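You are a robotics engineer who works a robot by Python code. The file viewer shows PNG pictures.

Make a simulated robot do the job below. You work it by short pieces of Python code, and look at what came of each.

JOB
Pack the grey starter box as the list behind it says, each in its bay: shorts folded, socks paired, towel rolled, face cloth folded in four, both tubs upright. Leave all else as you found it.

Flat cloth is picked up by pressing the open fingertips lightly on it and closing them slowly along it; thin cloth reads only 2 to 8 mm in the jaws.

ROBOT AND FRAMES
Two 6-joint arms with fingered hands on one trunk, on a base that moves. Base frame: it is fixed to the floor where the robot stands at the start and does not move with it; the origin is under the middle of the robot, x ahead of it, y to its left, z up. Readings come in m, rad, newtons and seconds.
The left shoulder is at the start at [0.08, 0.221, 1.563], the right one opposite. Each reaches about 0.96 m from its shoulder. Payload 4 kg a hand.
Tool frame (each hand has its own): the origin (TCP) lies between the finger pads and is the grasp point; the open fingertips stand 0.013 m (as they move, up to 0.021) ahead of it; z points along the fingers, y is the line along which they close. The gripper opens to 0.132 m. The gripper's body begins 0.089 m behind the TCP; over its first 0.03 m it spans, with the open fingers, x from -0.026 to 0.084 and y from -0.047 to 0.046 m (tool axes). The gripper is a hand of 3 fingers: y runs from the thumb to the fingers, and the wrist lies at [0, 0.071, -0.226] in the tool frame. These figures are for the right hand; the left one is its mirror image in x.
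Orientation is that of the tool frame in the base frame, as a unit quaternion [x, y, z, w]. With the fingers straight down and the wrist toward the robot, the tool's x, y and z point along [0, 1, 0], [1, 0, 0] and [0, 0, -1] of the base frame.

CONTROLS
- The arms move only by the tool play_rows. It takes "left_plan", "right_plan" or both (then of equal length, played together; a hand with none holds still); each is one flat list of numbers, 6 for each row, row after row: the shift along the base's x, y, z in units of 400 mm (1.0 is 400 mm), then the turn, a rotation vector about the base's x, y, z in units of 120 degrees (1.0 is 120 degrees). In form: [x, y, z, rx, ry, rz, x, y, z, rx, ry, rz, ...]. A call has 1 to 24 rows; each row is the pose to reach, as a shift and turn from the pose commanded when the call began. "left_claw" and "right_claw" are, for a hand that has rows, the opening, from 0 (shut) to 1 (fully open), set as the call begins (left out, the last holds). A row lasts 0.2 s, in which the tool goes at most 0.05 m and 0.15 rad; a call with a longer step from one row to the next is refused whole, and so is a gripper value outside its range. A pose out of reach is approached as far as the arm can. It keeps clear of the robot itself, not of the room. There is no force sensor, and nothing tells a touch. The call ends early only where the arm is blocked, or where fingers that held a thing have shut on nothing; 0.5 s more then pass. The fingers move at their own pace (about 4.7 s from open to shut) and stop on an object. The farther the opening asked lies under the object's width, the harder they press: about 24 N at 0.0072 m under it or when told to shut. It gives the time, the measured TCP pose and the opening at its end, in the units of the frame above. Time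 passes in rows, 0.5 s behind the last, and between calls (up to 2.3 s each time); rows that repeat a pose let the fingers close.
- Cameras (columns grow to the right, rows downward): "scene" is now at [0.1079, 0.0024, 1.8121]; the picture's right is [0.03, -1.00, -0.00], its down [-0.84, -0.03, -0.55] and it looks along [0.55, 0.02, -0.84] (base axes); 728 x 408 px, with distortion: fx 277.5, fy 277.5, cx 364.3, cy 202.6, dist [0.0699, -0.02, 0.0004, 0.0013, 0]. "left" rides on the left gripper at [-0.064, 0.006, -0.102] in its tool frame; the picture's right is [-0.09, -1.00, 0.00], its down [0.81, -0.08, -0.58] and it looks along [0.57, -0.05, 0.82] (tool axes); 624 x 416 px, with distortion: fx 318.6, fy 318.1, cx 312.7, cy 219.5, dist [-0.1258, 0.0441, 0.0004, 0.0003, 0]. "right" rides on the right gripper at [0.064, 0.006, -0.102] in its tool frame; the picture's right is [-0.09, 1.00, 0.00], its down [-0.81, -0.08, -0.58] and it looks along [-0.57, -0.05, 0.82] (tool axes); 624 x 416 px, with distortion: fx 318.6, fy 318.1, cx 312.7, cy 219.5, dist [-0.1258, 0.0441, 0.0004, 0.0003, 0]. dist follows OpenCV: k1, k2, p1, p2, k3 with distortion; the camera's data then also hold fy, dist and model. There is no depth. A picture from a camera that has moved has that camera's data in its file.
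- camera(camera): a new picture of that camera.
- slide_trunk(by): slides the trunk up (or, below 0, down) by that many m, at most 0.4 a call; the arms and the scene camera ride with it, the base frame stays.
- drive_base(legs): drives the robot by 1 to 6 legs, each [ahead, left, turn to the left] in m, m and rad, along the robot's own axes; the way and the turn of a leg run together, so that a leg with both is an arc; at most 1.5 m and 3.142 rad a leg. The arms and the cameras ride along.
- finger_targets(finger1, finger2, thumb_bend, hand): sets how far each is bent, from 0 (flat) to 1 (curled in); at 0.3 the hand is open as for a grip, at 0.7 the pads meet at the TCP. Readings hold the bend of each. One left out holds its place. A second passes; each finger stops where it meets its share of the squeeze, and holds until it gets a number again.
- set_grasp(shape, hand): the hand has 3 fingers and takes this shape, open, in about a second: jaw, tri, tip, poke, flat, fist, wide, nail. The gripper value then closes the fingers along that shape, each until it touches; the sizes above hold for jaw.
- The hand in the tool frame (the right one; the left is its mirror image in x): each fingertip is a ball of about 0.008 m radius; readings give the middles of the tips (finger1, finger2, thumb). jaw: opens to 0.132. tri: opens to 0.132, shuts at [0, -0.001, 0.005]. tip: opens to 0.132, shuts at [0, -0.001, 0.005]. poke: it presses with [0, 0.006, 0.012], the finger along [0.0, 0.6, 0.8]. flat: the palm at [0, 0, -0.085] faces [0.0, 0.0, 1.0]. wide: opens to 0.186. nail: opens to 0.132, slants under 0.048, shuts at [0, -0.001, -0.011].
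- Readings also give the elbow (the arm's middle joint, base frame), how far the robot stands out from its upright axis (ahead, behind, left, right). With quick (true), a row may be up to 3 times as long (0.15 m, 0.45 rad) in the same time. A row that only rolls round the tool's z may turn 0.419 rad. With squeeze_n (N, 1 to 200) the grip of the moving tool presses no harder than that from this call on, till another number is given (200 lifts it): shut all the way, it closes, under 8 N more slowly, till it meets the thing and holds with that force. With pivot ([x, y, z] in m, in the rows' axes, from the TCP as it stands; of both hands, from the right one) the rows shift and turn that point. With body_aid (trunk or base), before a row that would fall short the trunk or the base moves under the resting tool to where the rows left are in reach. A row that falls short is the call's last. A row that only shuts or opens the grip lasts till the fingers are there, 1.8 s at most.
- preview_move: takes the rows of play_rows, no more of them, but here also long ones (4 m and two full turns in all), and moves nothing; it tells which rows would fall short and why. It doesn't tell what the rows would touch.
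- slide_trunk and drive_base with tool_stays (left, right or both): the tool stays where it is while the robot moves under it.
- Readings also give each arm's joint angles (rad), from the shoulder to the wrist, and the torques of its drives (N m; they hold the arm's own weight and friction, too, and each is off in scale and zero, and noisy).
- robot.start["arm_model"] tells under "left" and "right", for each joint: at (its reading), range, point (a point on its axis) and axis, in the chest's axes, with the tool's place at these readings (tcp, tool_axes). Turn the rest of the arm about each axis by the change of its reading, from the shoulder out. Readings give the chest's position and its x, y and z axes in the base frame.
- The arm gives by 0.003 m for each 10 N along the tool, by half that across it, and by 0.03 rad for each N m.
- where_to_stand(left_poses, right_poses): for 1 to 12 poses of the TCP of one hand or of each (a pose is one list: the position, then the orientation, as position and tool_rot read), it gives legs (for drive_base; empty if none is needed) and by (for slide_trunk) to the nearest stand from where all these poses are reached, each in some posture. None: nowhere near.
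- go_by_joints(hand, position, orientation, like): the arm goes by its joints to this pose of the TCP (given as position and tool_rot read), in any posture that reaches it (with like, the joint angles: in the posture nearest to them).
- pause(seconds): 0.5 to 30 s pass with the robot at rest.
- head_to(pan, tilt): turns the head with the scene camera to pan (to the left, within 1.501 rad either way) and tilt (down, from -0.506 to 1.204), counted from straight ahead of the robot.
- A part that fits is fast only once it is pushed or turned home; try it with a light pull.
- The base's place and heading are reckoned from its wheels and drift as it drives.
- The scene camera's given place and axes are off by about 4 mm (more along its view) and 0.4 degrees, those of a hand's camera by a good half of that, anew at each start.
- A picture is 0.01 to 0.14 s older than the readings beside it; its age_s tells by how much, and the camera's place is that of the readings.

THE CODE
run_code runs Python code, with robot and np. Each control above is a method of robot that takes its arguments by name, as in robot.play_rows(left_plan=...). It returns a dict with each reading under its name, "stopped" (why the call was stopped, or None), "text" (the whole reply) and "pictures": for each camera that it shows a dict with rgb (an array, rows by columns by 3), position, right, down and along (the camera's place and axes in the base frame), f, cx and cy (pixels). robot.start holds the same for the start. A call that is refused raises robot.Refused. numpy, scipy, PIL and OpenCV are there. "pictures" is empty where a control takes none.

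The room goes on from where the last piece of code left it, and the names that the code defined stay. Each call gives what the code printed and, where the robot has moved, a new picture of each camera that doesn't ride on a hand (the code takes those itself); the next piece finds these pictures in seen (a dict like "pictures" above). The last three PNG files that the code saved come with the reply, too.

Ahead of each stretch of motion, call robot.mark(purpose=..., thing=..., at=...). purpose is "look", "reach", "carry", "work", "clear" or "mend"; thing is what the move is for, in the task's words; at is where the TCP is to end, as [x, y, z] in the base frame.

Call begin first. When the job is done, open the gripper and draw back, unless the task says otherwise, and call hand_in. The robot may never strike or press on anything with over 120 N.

Request:
begin()

```text
The code runs in /workdir/runs/start0.
t: 0.0
left_position: [0.6424, 0.2295, 0.985]
left_tool_rot: [0.707, 0.707, -0.001, -0.001]
left_finger_gap: 0.1319
left_shape: jaw
left_bend: [0.3, 0.3, 0.3]
left_fingertips: [[-0.0118, 0.0739, 0.0044], [0.0116, 0.0733, 0.0049], [0.0002, -0.0747, 0.0038]]
left_joint angles: [0.014, 0.902, 0.0, 0.337, -0.009, -1.936, -0.014]
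left_joint torques: [-0.88, 16.14, 1.49, 2.6, -0.1, -0.83, -0.29]
left_elbow: [0.398, 0.225, 1.36]
right_position: [0.5816, -0.238, 0.9286]
right_tool_rot: [0.707, 0.707, -0.001, -0.001]
right_finger_gap: 0.1319
right_shape: jaw
right_bend: [0.3, 0.3, 0.3]
right_fingertips: [[0.0118, 0.0734, 0.0046], [-0.0116, 0.074, 0.0049], [0.0002, -0.0752, 0.004]]
right_joint angles: [0.03, 0.611, 0.0, 0.712, -0.021, -2.018, -0.031]
right_joint torques: [2.13, 20.39, 1.04, 5.91, -0.15, -0.59, 0.11]
right_elbow: [0.326, -0.228, 1.277]
trunk travel left (down, up): [-0.815, 0.025]
robot x, y, heading: [-0.0016, 0.0005, -0.001]
stands out: [0.77, 0.29, 0.29, 0.3]
chest position: [0.0058, -0.0, 1.5626]
chest axes: [[1.0, 0.0, -0.0037], [0.0, 1.0, 0.0], [0.0037, 0.0, 1.0]]
head pan, tilt: [0.033, 0.986]
at 0 s; pictures: scene
```

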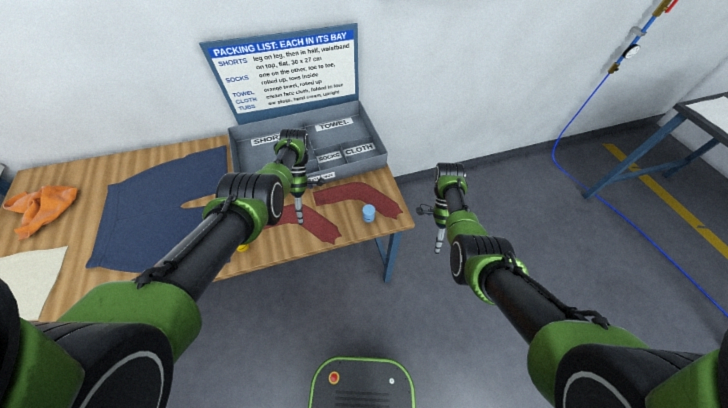

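```python
import numpy as np, cv2, os, json
from PIL import Image
print(robot.start.keys())
print(robot.start["arm_model"])
p=robot.start["pictures"]["scene"]
print({k:v for k,v in p.items() if k!='rgb'})
def save(img,name,scale=1,box=None):
    im=Image.fromarray(img)
    if box: im=im.crop(box)
    if scale!=1: im=im.resize((int(im.width*scale),int(im.height*scale)),Image.LANCZOS)
    im.save(name)
save(p['rgb'],'a.png',4,(180,10,430,270))
l=robot.camera(camera='left'); r=robot.camera(camera='right')
print(l.keys())
save(l['pictures']['left']['rgb'],'l.png',2)
save(r['pictures']['right']['rgb'],'r.png',2)
print(os.getcwd())
```

```text
dict_keys(['stopped', 'text', 't', 'left_position', 'left_tool_rot', 'left_finger_gap', 'left_shape', 'left_bend', 'left_fingertips', 'left_joint angles', 'left_joint torques', 'left_elbow', 'right_position', 'right_tool_rot', 'right_finger_gap', 'right_shape', 'right_bend', 'right_fingertips', 'right_joint angles', 'right_joint torques', 'right_elbow', 'trunk travel left (down, up)', 'robot x, y, heading', 'stands out', 'chest position', 'chest axes', 'head pan, tilt', 'pictures', 'arm_model'])
{'left': {'at': [0.01379, 0.90286, 0.0, 0.33702, -0.00942, -1.93609, -0.01396], 'range': [[-1.8675, 1.8675], [-1.15192, 2.16421], [0.0, 0.0], [0.03491, 2.56563], [-2.86234, 2.86234], [-2.00713, 2.00713], [-3.00197, 3.00197]], 'point': [[0.0738, 0.2209, 0.104], [0.0742, 0.2209, 0.0004], [0.1628, 0.2221, -0.0689], [0.3928, 0.2252, -0.2009], [0.4842, 0.2265, -0.272], [0.7045, 0.2295, -0.3467], [0.6598, 0.2295, -0.4006]], 'axis': [[-0.0037, 0.0, 1.0], [0.0138, -0.9999, 0.0001], [0.0, 0.0, 0.0], [0.0138, -0.9999, 0.0001], [-0.9469, -0.013, 0.3214], [0.0108, -0.9999, -0.0088], [0.6384, 0.0001, 0.7697]], 'slides': [False, False, False, False, False, False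, False], 'tcp': [0.635, 0.2295, -0.5727], 'tool_axes': [[0.0, 1.0, -0.0001], [1.0, 0.0, 0.0057], [0.0057, -0.0001, -1.0]]}, 'right': {'at': [0.03019, 0.61121, 0.0, 0.71192, -0.02129, -2.0183, -0.03211], 'range': [[-1.8675, 1.8675], [-1.15192, 2.16421], [0.0, 0.0], [0.03491, 2.56563], [-2.86234, 2.86234], [-2.00713, 2.00713], [-3.00197, 3.00197]], 'point': [[0.0738, -0.2208, 0.104], [0.0742, -0.2208, 0.0004], [0.1391, -0.2227, -0.0915], [0.3214, -0.2282, -0.284], [0.4184, -0.2311, -0.3473], [0.644, -0.2379, -0.4035], [0.5993, -0.2379, -0.4574]], 'axis': [[0.0037, 0.0, -1.0], [-0.0301, -0.9995, -0.0001], [0.0, 0.0, 0.0], [-0.0301, -0.9995, -0.0001], [0.9699, -0.0292, -0.2416], [-0.025, -0.9995, 0.0205], [-0.6379, 0.0001, -0.7701]], 'slides': [False, False, False, False, False, False, False], 'tcp': [0.5747, -0.2379, -0.6295], 'tool_axes': [[0.0002, 1.0, 0.0], [1.0, -0.0002, 0.0064], [0.0064, 0.0, -1.0]]}}
{'position': array([0.1079, 0.0024, 1.8121]), 'right': array([ 3.350e-02, -9.994e-01, -1.000e-04]), 'down': array([-0.8355, -0.0279, -0.5487]), 'along': array([ 0.5484,  0.0185, -0.836 ]), 'f': 277.5, 'cx': 364.3, 'cy': 202.6, 'fy': 277.5, 'dist': array([ 0.0699, -0.02  ,  0.0004,  0.0013,  0.    ]), 'model': 'radial', 'age_s': 0.021}
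dict_keys(['stopped', 'text', 'taken', 'pictures'])
/workdir/runs/start0
at 0 s; pictures: a.png, l.png, r.png
```

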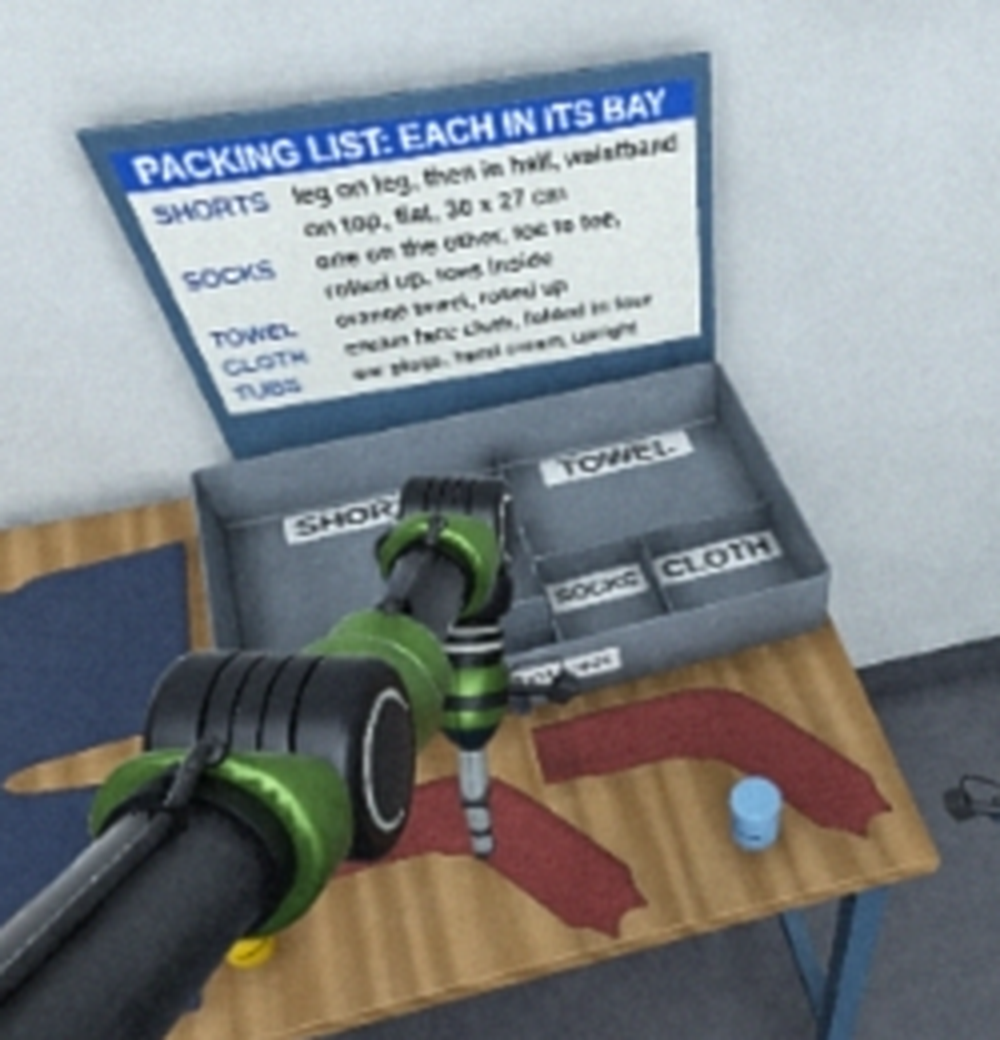

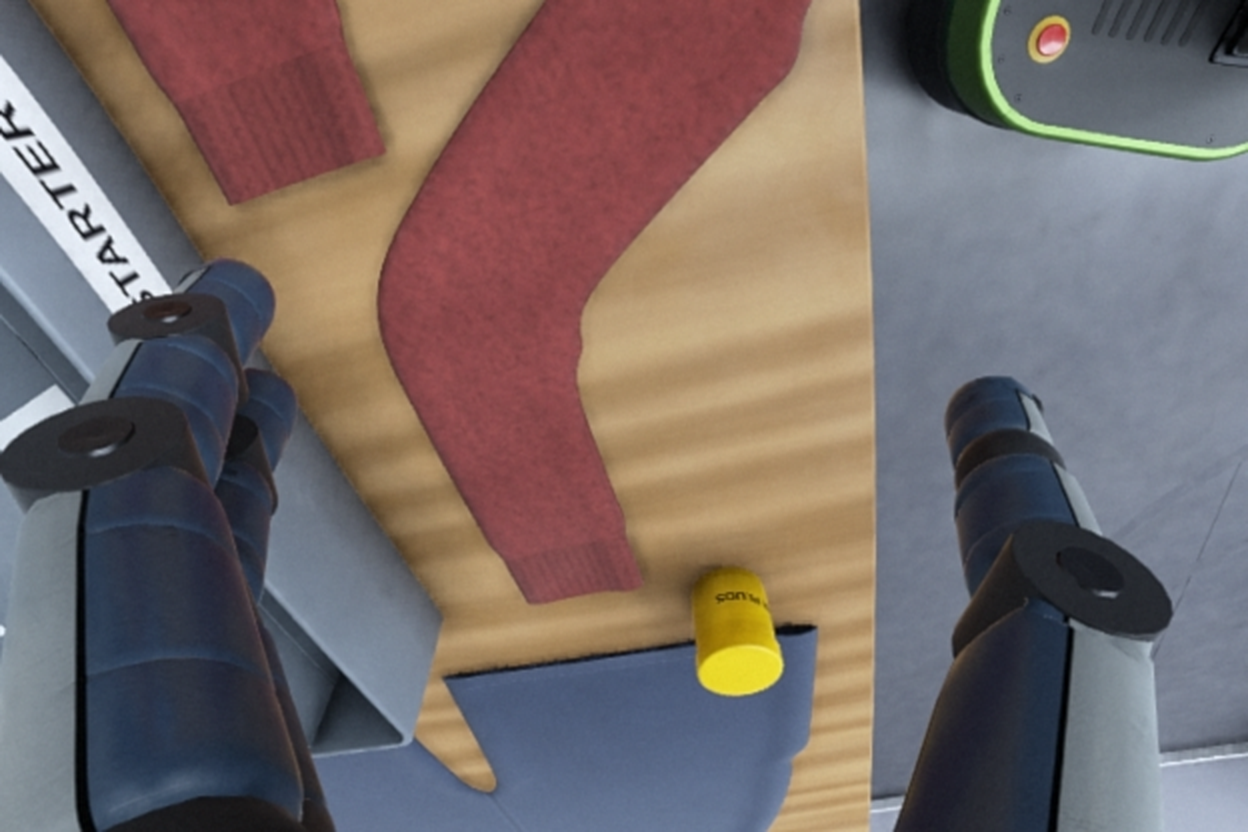

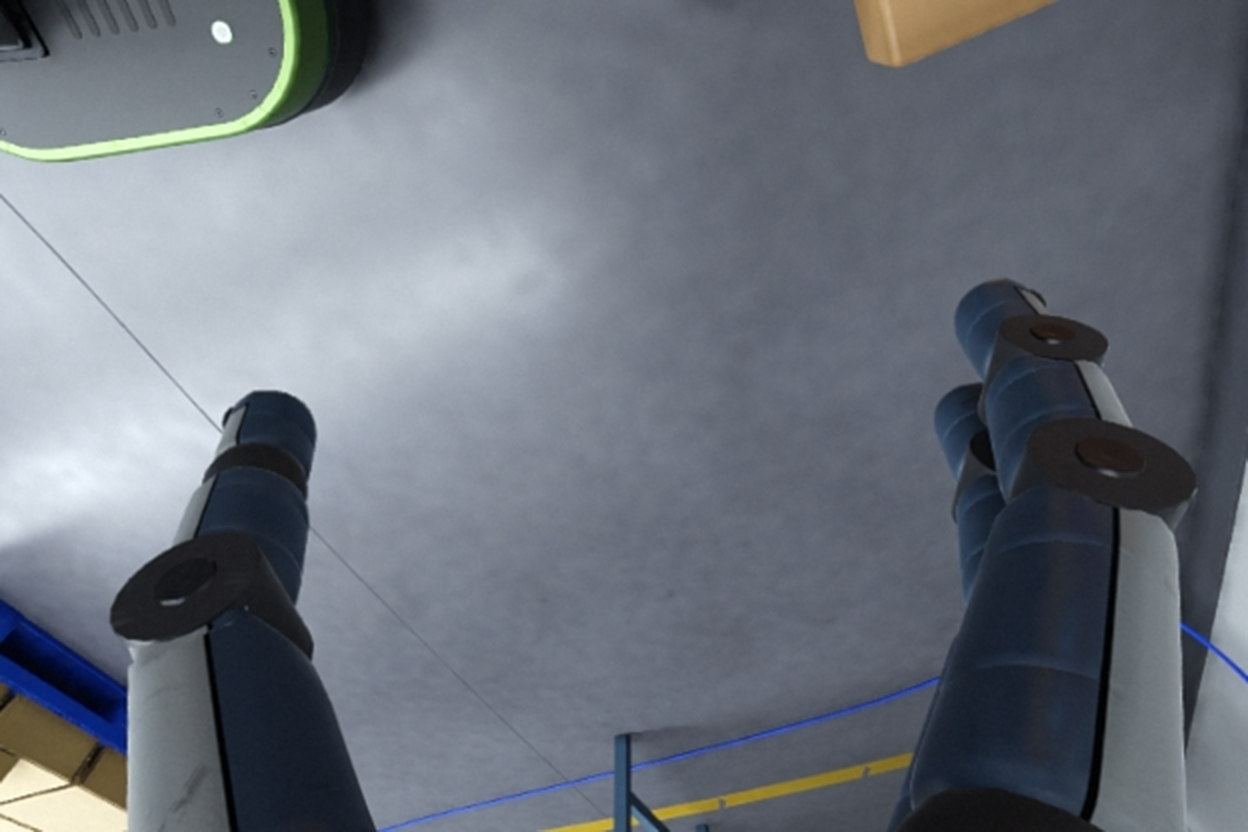

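```python
from scipy.spatial.transform import Rotation as Rot
def Kd(p):
    K=np.array([[p['f'],0,p['cx']],[0,p.get('fy',p['f']),p['cy']],[0,0,1.]]); return K,np.array(p.get('dist',np.zeros(5)),float)
def Rm(p): return np.array([p['right'],p['down'],p['along']],float)
def ray(p,uv):
    K,d=Kd(p); uv=np.array(uv,float).reshape(-1,1,2)
    n=cv2.undistortPointsIter(uv,K,d,None,None,(cv2.TERM_CRITERIA_COUNT|cv2.TERM_CRITERIA_EPS,50,1e-9)).reshape(-1,2)
    v=np.c_[n,np.ones(len(n))]@Rm(p); return v/np.linalg.norm(v,axis=1)[:,None]
def onz(p,uv,z):
    v=ray(p,uv); o=np.array(p['position']); t=(z-o[2])/v[:,2]; r=o+v*t[:,None]
    return r[0] if np.ndim(uv)==1 else r
def proj(p,P):
    K,d=Kd(p); P=np.array(P,float).reshape(-1,3); c=(P-np.array(p['position']))@Rm(p).T
    x=c[:,0]/c[:,2]; y=c[:,1]/c[:,2]; r2=x*x+y*y
    k=1+d[0]*r2+d[1]*r2*r2+d[4]*r2**3
    xd=x*k+2*d[2]*x*y+d[3]*(r2+2*x*x); yd=y*k+d[2]*(r2+2*y*y)+2*d[3]*x*y
    uv=np.c_[K[0,0]*xd+K[0,2],K[1,1]*yd+K[1,2]]
    uv[(c[:,2]<=0.01)|(r2>3.2)]=-1e4
    return uv
def tri(obs):
    A=np.zeros((3,3));b=np.zeros(3)
    for p,uv in obs:
        v=ray(p,uv)[0]; M=np.eye(3)-np.outer(v,v); A+=M; b+=M@np.array(p['position'])
    X=np.linalg.solve(A,b)
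    return X,[np.round(proj(p,X)[0]-uv,1) for p,uv in obs]
P0=robot.start["pictures"]["scene"]; L0=l['pictures']['left']; R0=r['pictures']['right']
print(tri([(P0,(180+534/4,10+729/4)),(L0,(231/2,204/2))]))
print(tri([(P0,(180+546/4,10+784/4)),(L0,(386/2,152/2))]))
robot.mark(purpose="look",thing="table with box, shorts, towel and face cloth",at=list(robot.start['left_position']))
h=robot.head_to(pan=0.85,tilt=0.9)
print(h['text'])
```

```text
(array([0.83408603, 0.25812635, 0.77867167]), [array([0.1, 0.1]), array([-0.3,  0.5])])
(array([0.74410811, 0.22661357, 0.80493818]), [array([0.7, 0.1]), array([0.3, 3.6])])
t: 1.5
left_position: [0.6423, 0.2293, 0.9846]
left_tool_rot: [0.707, 0.707, -0.001, -0.001]
left_finger_gap: 0.1319
left_shape: jaw
left_bend: [0.3, 0.3, 0.3]
left_fingertips: [[-0.0118, 0.0739, 0.0044], [0.0116, 0.0733, 0.0049], [0.0002, -0.0747, 0.0038]]
left_joint angles: [0.014, 0.913, 0.0, 0.314, -0.009, -1.925, -0.014]
left_joint torques: [-0.64, 16.59, 1.5, 2.54, -0.22, -0.8, -0.16]
left_elbow: [0.4, 0.225, 1.364]
right_position: [0.5813, -0.2381, 0.9283]
right_tool_rot: [0.707, 0.707, -0.001, -0.001]
right_finger_gap: 0.1319
right_shape: jaw
right_bend: [0.3, 0.3, 0.3]
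right_fingertips: [[0.0118, 0.0734, 0.0046], [-0.0116, 0.074, 0.0049], [0.0002, -0.0752, 0.004]]
right_joint angles: [0.03, 0.613, 0.0, 0.709, -0.021, -2.018, -0.033]
right_joint torques: [1.62, 19.71, 1.46, 5.77, -0.16, -0.53, 0.22]
right_elbow: [0.326, -0.228, 1.278]
trunk travel left (down, up): [-0.815, 0.025]
robot x, y, heading: [-0.0016, 0.0005, -0.001]
stands out: [0.77, 0.29, 0.29, 0.3]
chest position: [0.0058, -0.0, 1.5626]
chest axes: [[1.0, 0.0, -0.0037], [0.0, 1.0, 0.0], [0.0037, 0.0, 1.0]]
head pan, tilt: [0.848, 0.902]
at 2 s; pictures: scene
```

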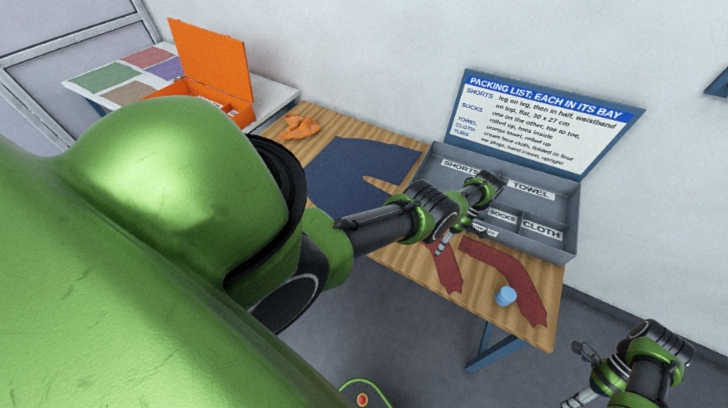

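```python
P1=seen['scene']
save(P1['rgb'],'a.png',5,(420,55,660,215))
def ortho(p,z,xr,yr,res=0.002,name=None,grid=0.1,marks=None):
    # image: up = +x, left = +y
    xs=np.arange(xr[1],xr[0],-res); ys=np.arange(yr[1],yr[0],-res)
    X,Y=np.meshgrid(xs,ys,indexing='ij')
    uv=proj(p,np.c_[X.ravel(),Y.ravel(),np.full(X.size,z)]).astype(np.float32)
    im=cv2.remap(p['rgb'],uv[:,0].reshape(X.shape),uv[:,1].reshape(X.shape),cv2.INTER_CUBIC)
    im=np.ascontiguousarray(im)
    if grid:
        ov=im.copy()
        for x in np.arange(np.ceil(xr[0]/grid)*grid,xr[1],grid):
            r_=int(round((xr[1]-x)/res)); cv2.line(ov,(0,r_),(im.shape[1],r_),(255,255,255),1)
        for y in np.arange(np.ceil(yr[0]/grid)*grid,yr[1],grid):
            c=int(round((yr[1]-y)/res)); cv2.line(ov,(c,0),(c,im.shape[0]),(255,255,255),1)
        im=cv2.addWeighted(im,0.7,ov,0.3,0)
        for x in np.arange(np.ceil(xr[0]/grid)*grid,xr[1],grid):
            r_=int(round((xr[1]-x)/res)); cv2.putText(im,'%.2f'%x,(2,r_-2),0,0.42,(0,255,0),1)
        for y in np.arange(np.ceil(yr[0]/grid)*grid,yr[1],grid):
            c=int(round((yr[1]-y)/res)); cv2.putText(im,'%.2f'%y,(c+2,12),0,0.42,(0,255,0),1)
    if marks is not None:
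        for m in marks:
            cv2.circle(im,(int(round((yr[1]-m[1])/res)),int(round((xr[1]-m[0])/res))),4,(255,0,255),1)
    if name: Image.fromarray(im).save(name)
    return im
ortho(P0,0.78,(0.1,1.5),(-0.3,1.9),0.0016,'b.png')
ortho(P1,0.78,(0.1,1.5),(-0.3,1.9),0.0016,'c.png')
```

```text
at 2 s; pictures: a.png, b.png, c.png
```

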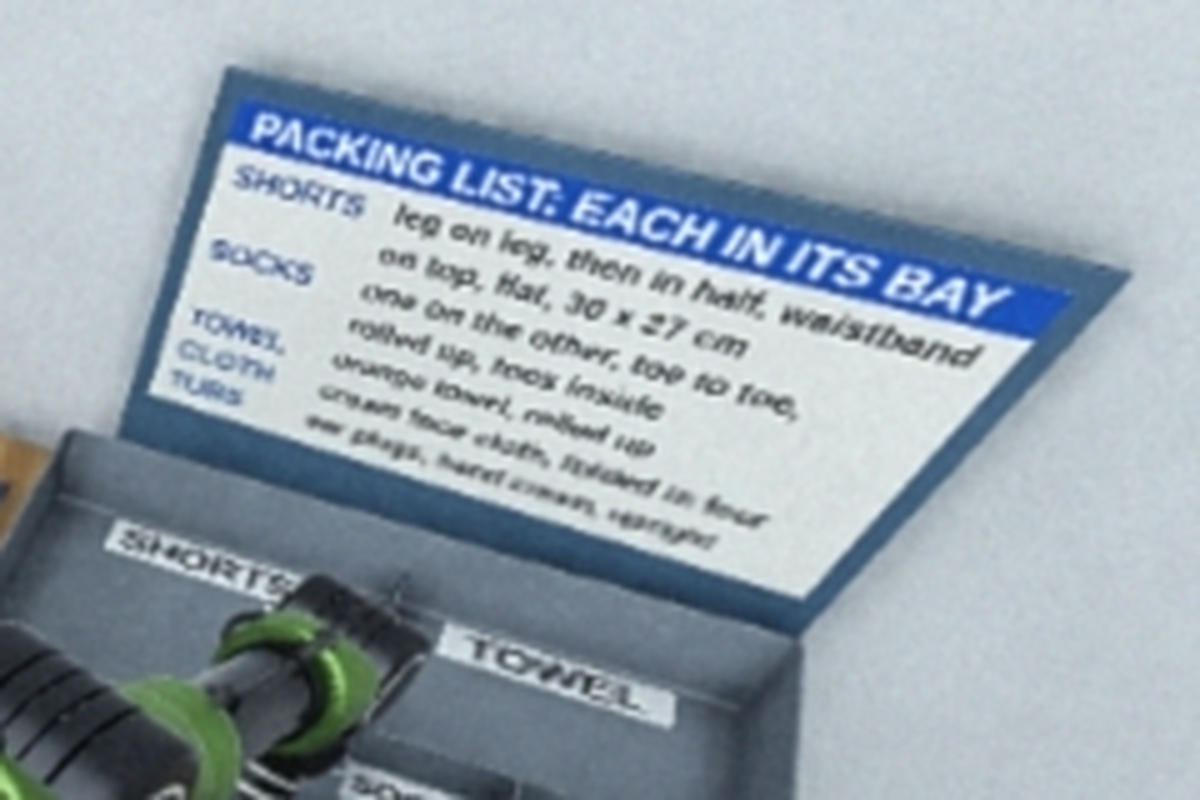

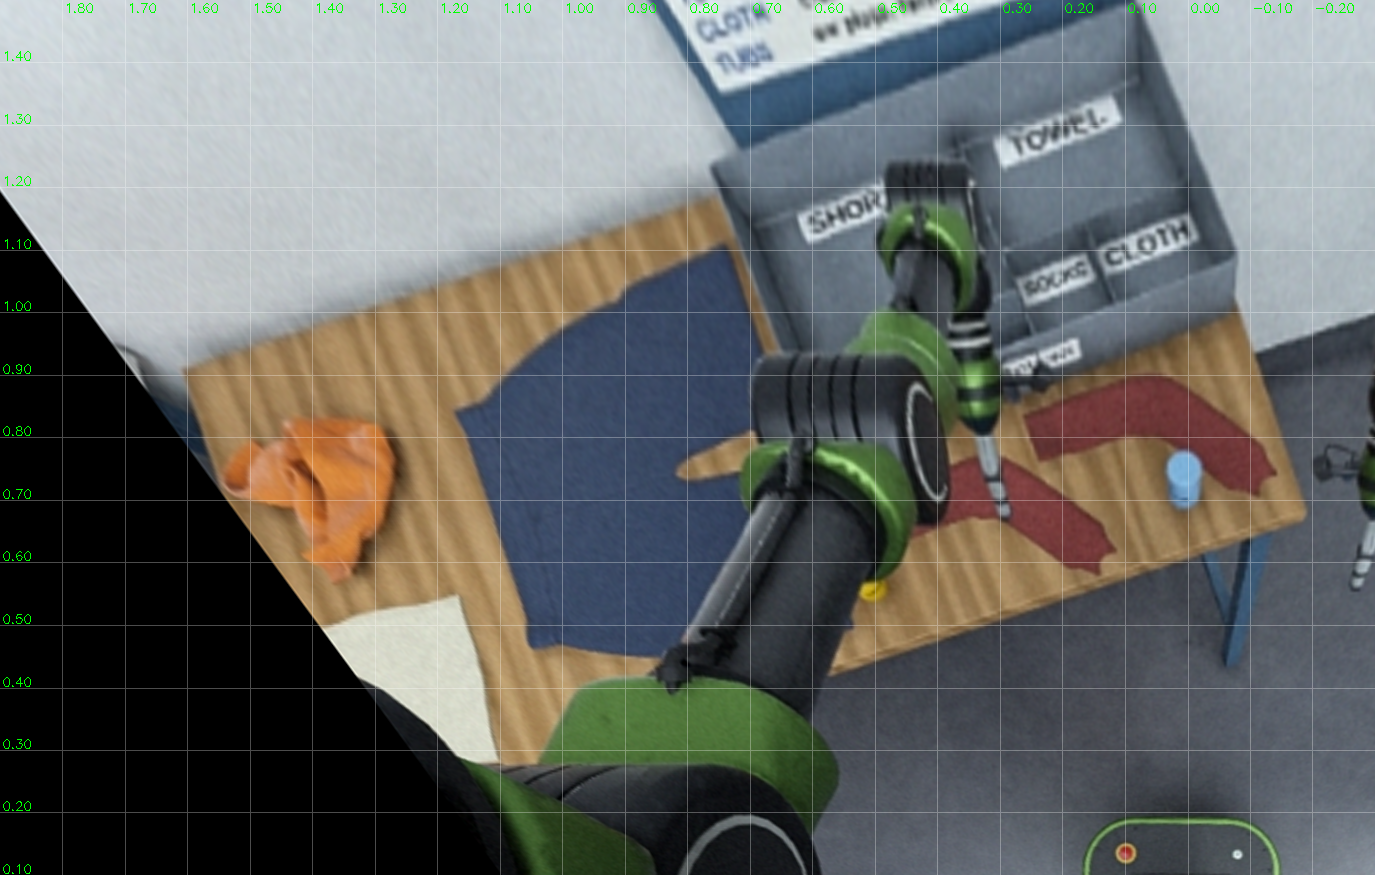

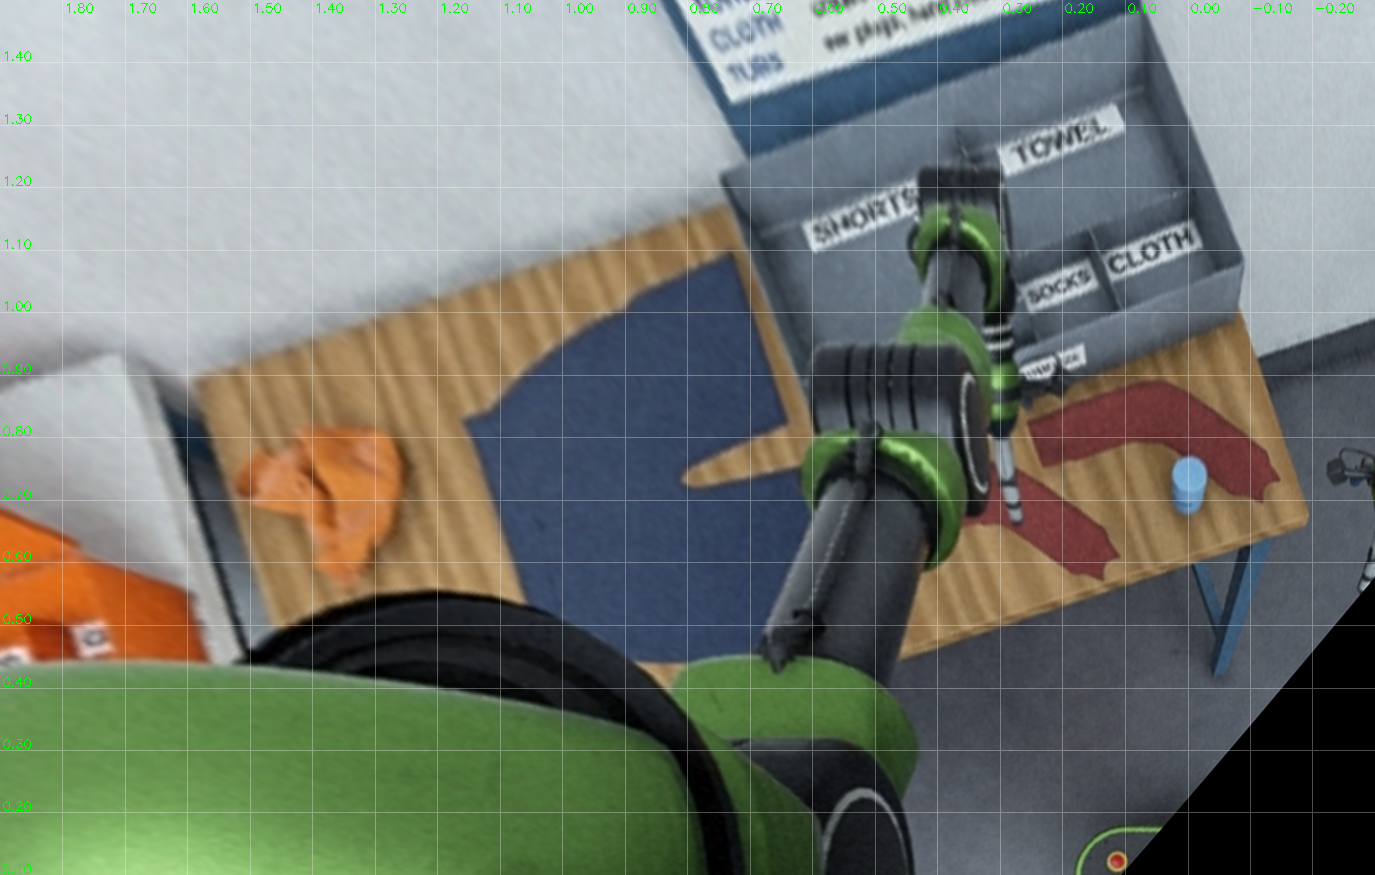

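```python
AM=robot.start['arm_model']
def fk(side,q,allpts=False):
    m=AM[side]; R=np.eye(3); t=np.zeros(3); pts=[]
    for i in range(7):
        a=np.array(m['axis'][i]); p_=np.array(m['point'][i])
        pts.append(R@p_+t)
        if i==2: continue
        Ri=Rot.from_rotvec(a/np.linalg.norm(a)*(q[i]-m['at'][i])).as_matrix()
        t=t+R@(p_-Ri@p_); R=R@Ri
    T=R@np.array(m['tcp'])+t; A=R@np.array(m['tool_axes']).T
    return (T,A,np.array(pts)) if allpts else (T,A)
s=robot.start
for side in('left','right'):
    T,A=fk(side,h[side+'_joint angles']); C=np.array(h['chest axes']).T
    print(C@T+h['chest position'],h[side+'_position'],np.round(C@A,3))
for z in (0.76,0.78,0.80):
    print(z,onz(L0,(873/2,700/2),z),onz(L0,(860/2,20/2),z),onz(P0,(180+935/4,10+860/4),z))
save(P0['rgb'],'a.png',8,(215,85,365,205))
save(P0['rgb'],'b.png',8,(260,160,420,280))
ortho(L0,0.78,(0.4,1.0),(0.0,0.9),0.001,'c.png')
```

```text
[0.63839475 0.22950967 0.98691427] [0.6423, 0.2293, 0.9846] [[-0.     1.     0.   ]
 [ 1.     0.    -0.001]
 [-0.001  0.    -1.   ]]
[ 0.57836227 -0.23766173  0.93110847] [0.5813, -0.2381, 0.9283] [[-0.001  1.     0.002]
 [ 1.     0.001  0.001]
 [ 0.001  0.002 -1.   ]]
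0.76 [0.370936   0.66758175 0.76      ] [0.54353875 0.15583396 0.76      ] [ 0.69019229 -0.19032211  0.76      ]
0.78 [0.38795742 0.63678815 0.78      ] [0.54996779 0.15644556 0.78      ] [ 0.67912315 -0.18665854  0.78      ]
0.8 [0.40497884 0.60599455 0.8       ] [0.55639684 0.15705716 0.8       ] [ 0.668054   -0.18299497  0.8       ]
at 2 s; pictures: a.png, b.png, c.png
```

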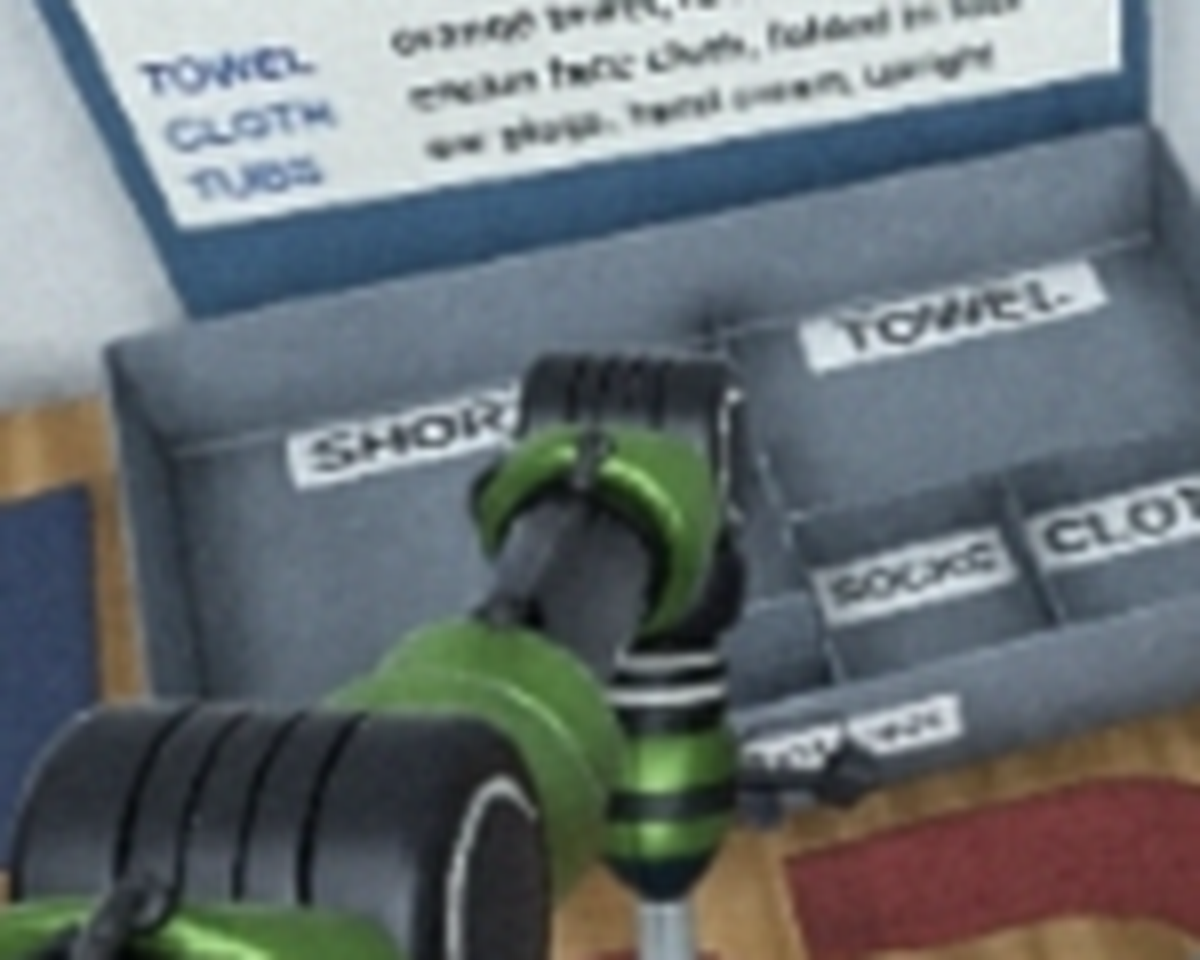

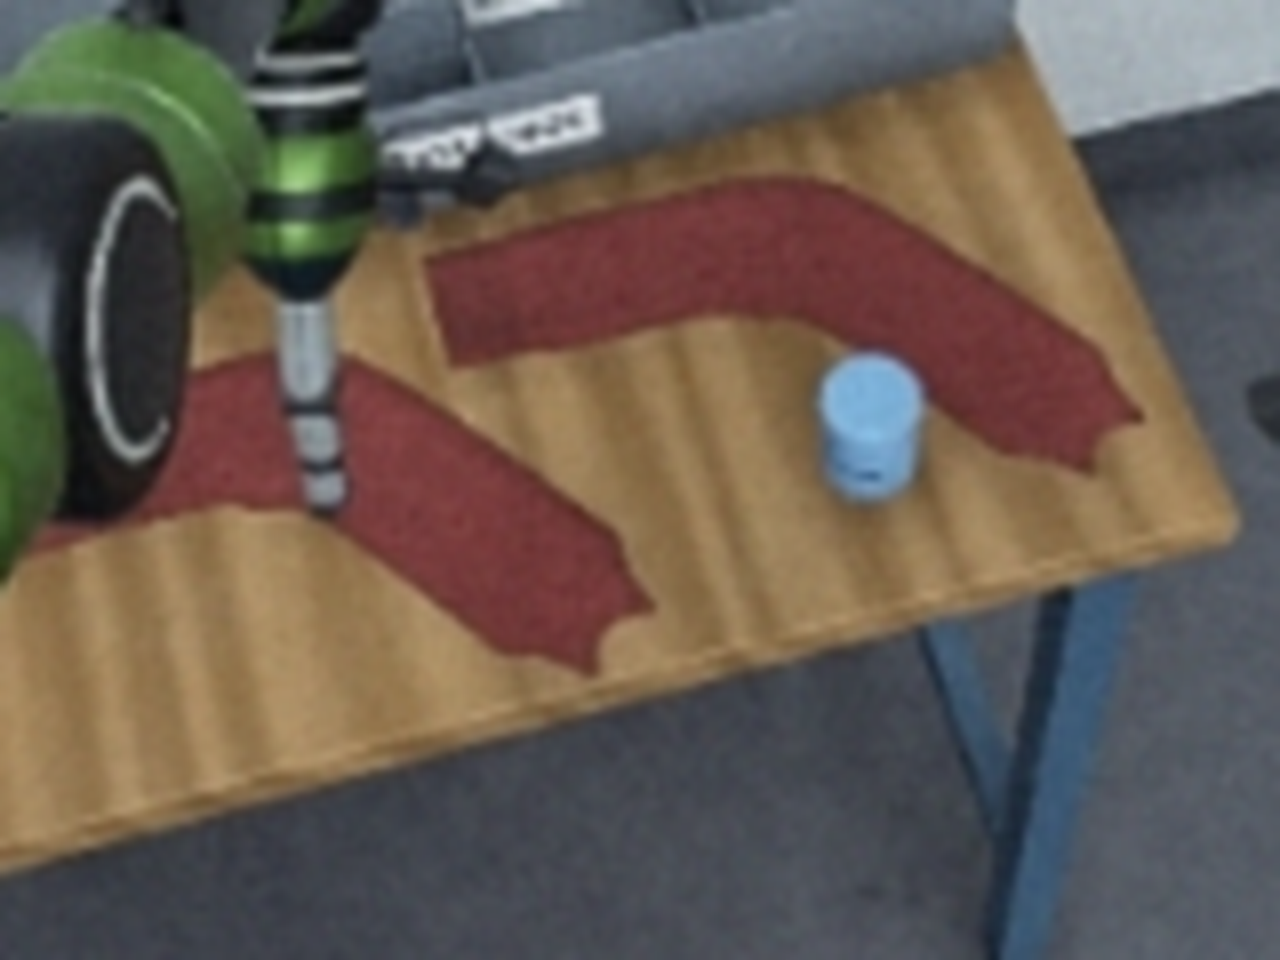

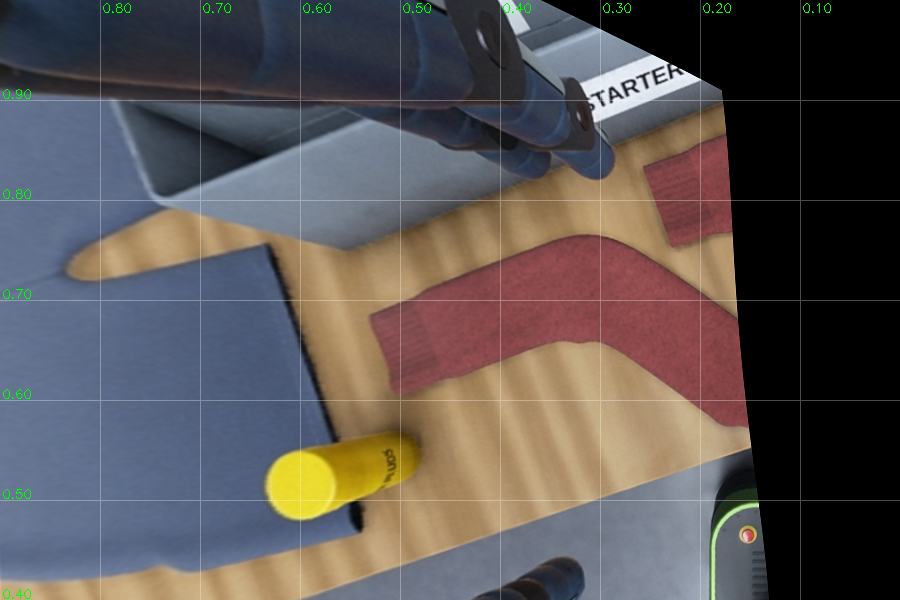

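```python
def z_(x0,y0,s,u,v): return (x0+u/s-0.5,y0+v/s-0.5)
print(tri([(P0,z_(260,160,8,427,260)),(L0,z_(0,0,2,231,204))]))
print(tri([(P0,z_(260,160,8,450,368)),(L0,z_(0,0,2,386,152))]))
print(tri([(P0,z_(180,10,4,6,788)),(L0,z_(0,0,2,490,792))]))
# box front-left corner: bottom, top
b=onz(L0,z_(0,0,2,442,620),0.78); print(b)
for z in(0.85,0.87,0.88,0.89): print(z,onz(L0,z_(0,0,2,410,742),z))
print('tub',onz(L0,z_(0,0,2,725,592),0.78),[onz(L0,z_(0,0,2,739,669),z) for z in (0.83,0.84,0.85,0.86)])
from scipy.optimize import least_squares
def ik(side,Tc,Ac,q0=None):
    m=AM[side]; rng=np.array(m['range']); idx=[0,1,3,4,5,6]
    def f(x):
        q=np.zeros(7); q[idx]=x; T,A=fk(side,q)
        return np.r_[T-Tc,0.2*Rot.from_matrix(A@Ac.T).as_rotvec()]
    x0=np.array(q0 if q0 is not None else m['at'])[idx]
    lo=rng[idx,0]+0.01; hi=rng[idx,1]-0.01
    r_=least_squares(f,np.clip(x0,lo+1e-3,hi-1e-3),bounds=(lo,hi),max_nfev=60)
    q=np.zeros(7); q[idx]=r_.x
    return q,np.linalg.norm(r_.fun)
def ori(yaw,tilt=0,roll=0):
    # yaw: direction of tool y (thumb->fingers) from +x (deg); tilt>0: fingers point toward +y_tool side; roll about tool y
    A=np.array([[0,1,0],[1,0,0],[0,0,-1.]]).T
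    return Rot.from_euler('z',yaw,degrees=True).as_matrix()@A@Rot.from_euler('x',-tilt,degrees=True).as_matrix()@Rot.from_euler('y',roll,degrees=True).as_matrix()
print(np.round(ori(0,30),2))
for chest in (1.5,1.4,1.3,1.2):
  for yaw,tilt in((0,0),(0,20),(0,40),(-90,0),(90,0),(-135,0),(135,0)):
    ok=[]
    for x in np.arange(0.25,1.05,0.05):
        q0=np.array(AM['left']['at']); q0[6]=np.radians(yaw)*-1
        best=min(ik('left',np.array([x,0.22,0.79-chest]),ori(yaw,tilt),q0*np.array([1,1,1,1,1,1,sg]))[1] for sg in(1,-1))
        if best<0.002: ok.append(round(x,2))
    print(chest,yaw,tilt,(min(ok),max(ok)) if ok else None)
```

```text
(array([0.84282264, 0.26273777, 0.76656727]), [array([0.4, 0.3]), array([-0.9,  1.9])])
(array([0.74188594, 0.22659087, 0.81229935]), [array([1.1, 0.1]), array([0.6, 6. ])])
(array([0.72489642, 0.7984397 , 0.79775846]), [array([0.1, 0.6]), array([-1.1,  0.8])])
[0.75073129 0.55677773 0.78      ]
0.85 [0.7637271  0.61030673 0.85      ]
0.87 [0.75394099 0.5726207  0.87      ]
0.88 [0.74904794 0.55377769 0.88      ]
0.89 [0.74415489 0.53493467 0.89      ]
tub [0.54586327 0.5053648  0.78      ] [array([0.53842601, 0.5259367 , 0.83      ]), array([0.54271964, 0.51186337, 0.84      ]), array([0.54701327, 0.49779003, 0.85      ]), array([0.5513069 , 0.48371669, 0.86      ])]
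[[ 0.    0.87  0.5 ]
 [ 1.    0.    0.  ]
 [ 0.    0.5  -0.87]]
1.5 0 0 (np.float64(0.45), np.float64(0.5))
1.5 0 20 (np.float64(0.25), np.float64(0.6))
1.5 0 40 (np.float64(0.25), np.float64(0.65))
1.5 -90 0 (np.float64(0.25), np.float64(0.6))
1.5 90 0 (np.float64(0.25), np.float64(0.6))
1.5 -135 0 (np.float64(0.25), np.float64(0.65))
1.5 135 0 (np.float64(0.25), np.float64(0.65))
1.4 0 0 (np.float64(0.6), np.float64(0.6))
1.4 0 20 (np.float64(0.25), np.float64(0.7))
1.4 0 40 (np.float64(0.25), np.float64(0.75))
1.4 -90 0 (np.float64(0.25), np.float64(0.65))
1.4 90 0 (np.float64(0.25), np.float64(0.65))
1.4 -135 0 (np.float64(0.25), np.float64(0.7))
1.4 135 0 (np.float64(0.25), np.float64(0.7))
1.3 0 0 None
1.3 0 20 (np.float64(0.7), np.float64(0.75))
1.3 0 40 (np.float64(0.45), np.float64(0.8))
1.3 -90 0 (np.float64(0.4), np.float64(0.7))
1.3 90 0 (np.float64(0.4), np.float64(0.7))
1.3 -135 0 (np.float64(0.25), np.float64(0.75))
1.3 135 0 (np.float64(0.25), np.float64(0.75))
1.2 0 0 None
1.2 0 20 None
1.2 0 40 (np.float64(0.75), np.float64(0.85))
1.2 -90 0 (np.float64(0.65), np.float64(0.75))
1.2 90 0 (np.float64(0.65), np.float64(0.75))
1.2 -135 0 (np.float64(0.35), np.float64(0.8))
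1.2 135 0 (np.float64(0.35), np.float64(0.8))
at 2 s; pictures: none, as the robot has not moved
```

```python
print('estop',tri([(P0,(333.5,377.5)),(L0,z_(0,0,2,1050,38))]))
print('led',tri([(P0,(391,380.5)),(R0,z_(0,0,2,221,32))]))
for z in (0.25,0.3,0.35):
    print(z,'colL',onz(L0,z_(0,0,2,1212,60),z),'colR',onz(R0,z_(0,0,2,50,55),z),'front',onz(P0,(362,357),z))
save(L0['rgb'],'a.png',5,(424,0,624,110))
save(R0['rgb'],'b.png',5,(0,0,220,110))
save(P1['rgb'],'c.png',3,(40,0,400,200))
```

```text
estop (array([0.15107126, 0.13799132, 0.25676569]), [array([ 2.2, -0.5]), array([-0.8,  5.1])])
led (array([ 0.14517279, -0.1278537 ,  0.24695391]), [array([1.7, 0.5]), array([-0.6, -4.2])])
0.25 colL [-0.0584699   0.12663446  0.25      ] colR [-0.05948236 -0.13385589  0.25      ] front [0.23477196 0.01860823 0.25      ]
0.3 colL [-0.01619392  0.12897718  0.3       ] colR [-0.01805913 -0.13645895  0.3       ] front [0.23071102 0.01808943 0.3       ]
0.35 colL [0.02608207 0.1313199  0.35      ] colR [ 0.02336411 -0.139062    0.35      ] front [0.22665008 0.01757064 0.35      ]
at 2 s; pictures: a.png, b.png, c.png
```

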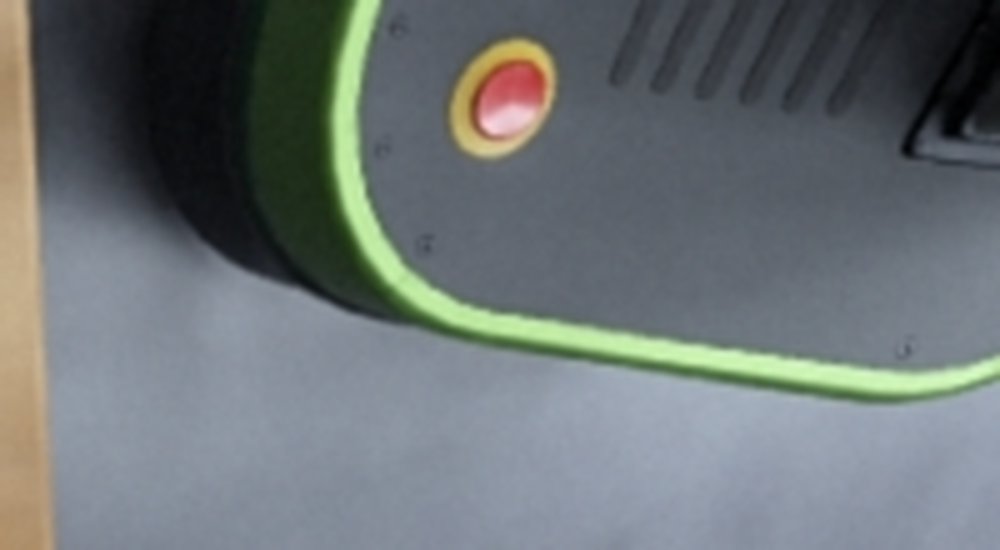

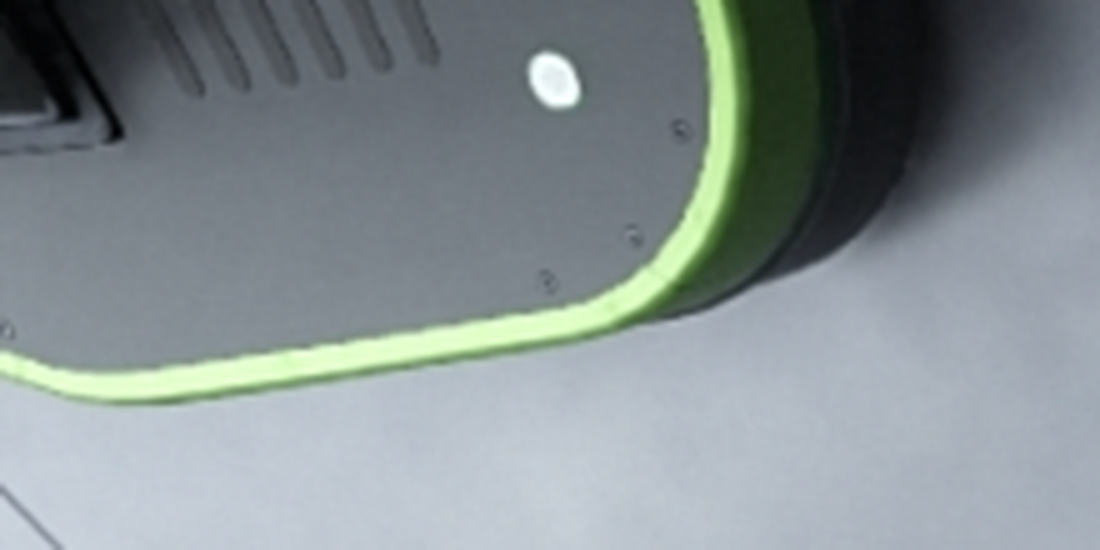

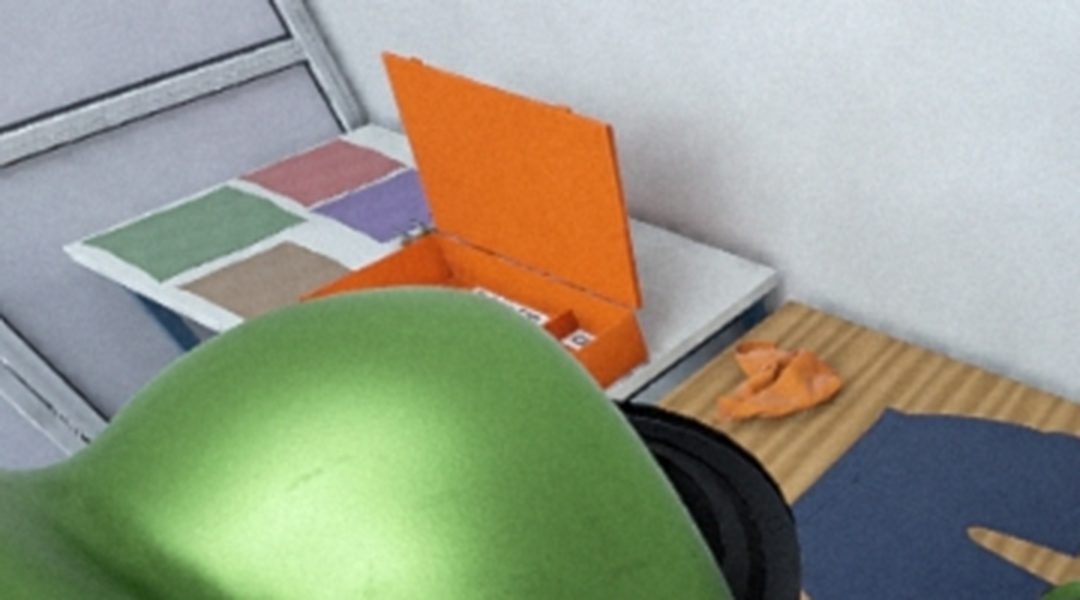

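```python
TH=0.312
def Rz(a): return Rot.from_euler('z',a).as_matrix()
def T2B(p): return Rz(TH)@np.array(p,float)
def B2T(p): return (Rz(-TH)@np.array(p,float).T).T
def oriT(yaw,tilt=0,roll=0): return Rz(TH)@ori(yaw,tilt,roll)
def ikT(side,pos,A,stand,chest,q0=None):
    # pos in table frame, A in base frame; stand=(u,v,heading deg in table frame)
    Rb=Rz(TH+np.radians(stand[2])); c=T2B([stand[0],stand[1],chest])+Rb@np.array([0.0095,0,-0.002])
    return ik(side,Rb.T@(T2B(pos)-c),Rb.T@A,q0)
def best(side,pos,A,stand,chest):
    res=[]
    for j6 in(-2,0,2):
        q0=np.array([0,0.7,0,0.7,0,-1.2,j6]); res.append(ikT(side,pos,A,stand,chest,q0))
    return min(res,key=lambda a:a[1])
np.set_printoptions(precision=3,suppress=True,linewidth=160)
for chest in(1.4,1.33):
  for yaw in (0,-30,-60,-90,120,150,170):
    a=best('right',[1.26,0.395,0.79],oriT(yaw),(0.52,0.48,14),chest)
    b=best('left',[1.14,0.83,0.79],oriT(-yaw),(0.52,0.48,14),chest)
    print(chest,yaw,a[0],round(a[1],3),b[0],round(b[1],3))
```

```text
1.4 0 [ 0.084  0.943  0.     0.211  0.104 -1.693  0.144] 0.042 [-0.071  0.938  0.     0.211 -0.112 -1.711 -0.156] 0.035
1.4 -30 [ 0.132  0.935  0.     0.212  0.392 -1.608  0.555] 0.034 [-0.019  0.936  0.     0.211  0.192 -1.697  0.267] 0.034
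1.4 -60 [ 0.167  0.921  0.     0.211 -2.522  1.437 -2.201] 0.018 [ 0.028  0.926  0.     0.211  0.466 -1.585  0.672] 0.023
1.4 -90 [ 0.182  0.806  0.     0.415  0.736 -1.269  1.389] 0.0 [ 0.059  0.911  0.     0.211 -2.471  1.395 -2.089] 0.006
1.4 120 [-0.046  0.709  0.     0.601 -0.727 -1.225 -1.579] 0.0 [-0.148  0.535  0.     0.907 -0.632 -1.086 -1.992] 0.0
1.4 150 [-0.015  0.549  0.     0.884 -0.576 -0.983 -2.145] 0.0 [-0.095  0.45   0.     1.045 -0.315 -0.861 -2.64 ] 0.0
1.4 170 [ 0.022  0.495  0.     0.973 -0.34  -0.842 -2.6  ] 0.0 [-0.023  0.435  0.     1.065  0.122 -0.806  2.992] 0.014
1.33 0 [ 0.085  1.034  0.     0.211  0.108 -1.86   0.158] 0.021 [-0.072  1.029  0.     0.211 -0.117 -1.88  -0.171] 0.014
1.33 -30 [ 0.134  1.027  0.     0.212  0.4   -1.77   0.606] 0.012 [-0.018  1.027  0.     0.211  0.199 -1.865  0.293] 0.012
1.33 -60 [ 0.17   0.886  0.     0.478  0.622 -1.69   1.094] 0.0 [ 0.03   1.019  0.     0.211  0.473 -1.747  0.733] 0.001
1.33 -90 [ 0.182  0.677  0.     0.869  0.697 -1.514  1.605] 0.0 [ 0.061  0.743  0.     0.749 -2.475  1.706 -1.854] 0.0
1.33 120 [-0.046  0.629  0.     0.954  2.458  1.433  1.381] 0.0 [-0.148  0.504  0.     1.164 -0.579 -1.271 -2.131] 0.0
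1.33 150 [-0.015  0.515  0.     1.145 -0.513 -1.178 -2.278] 0.0 [-0.095  0.433  0.     1.276 -0.271 -1.066 -2.716] 0.0
1.33 170 [ 0.022  0.471  0.     1.216 -0.29  -1.051 -2.683] 0.0 [-0.02   0.418  0.     1.295  0.118 -1.018  2.992] 0.018
at 2 s; pictures: none, as the robot has not moved
```

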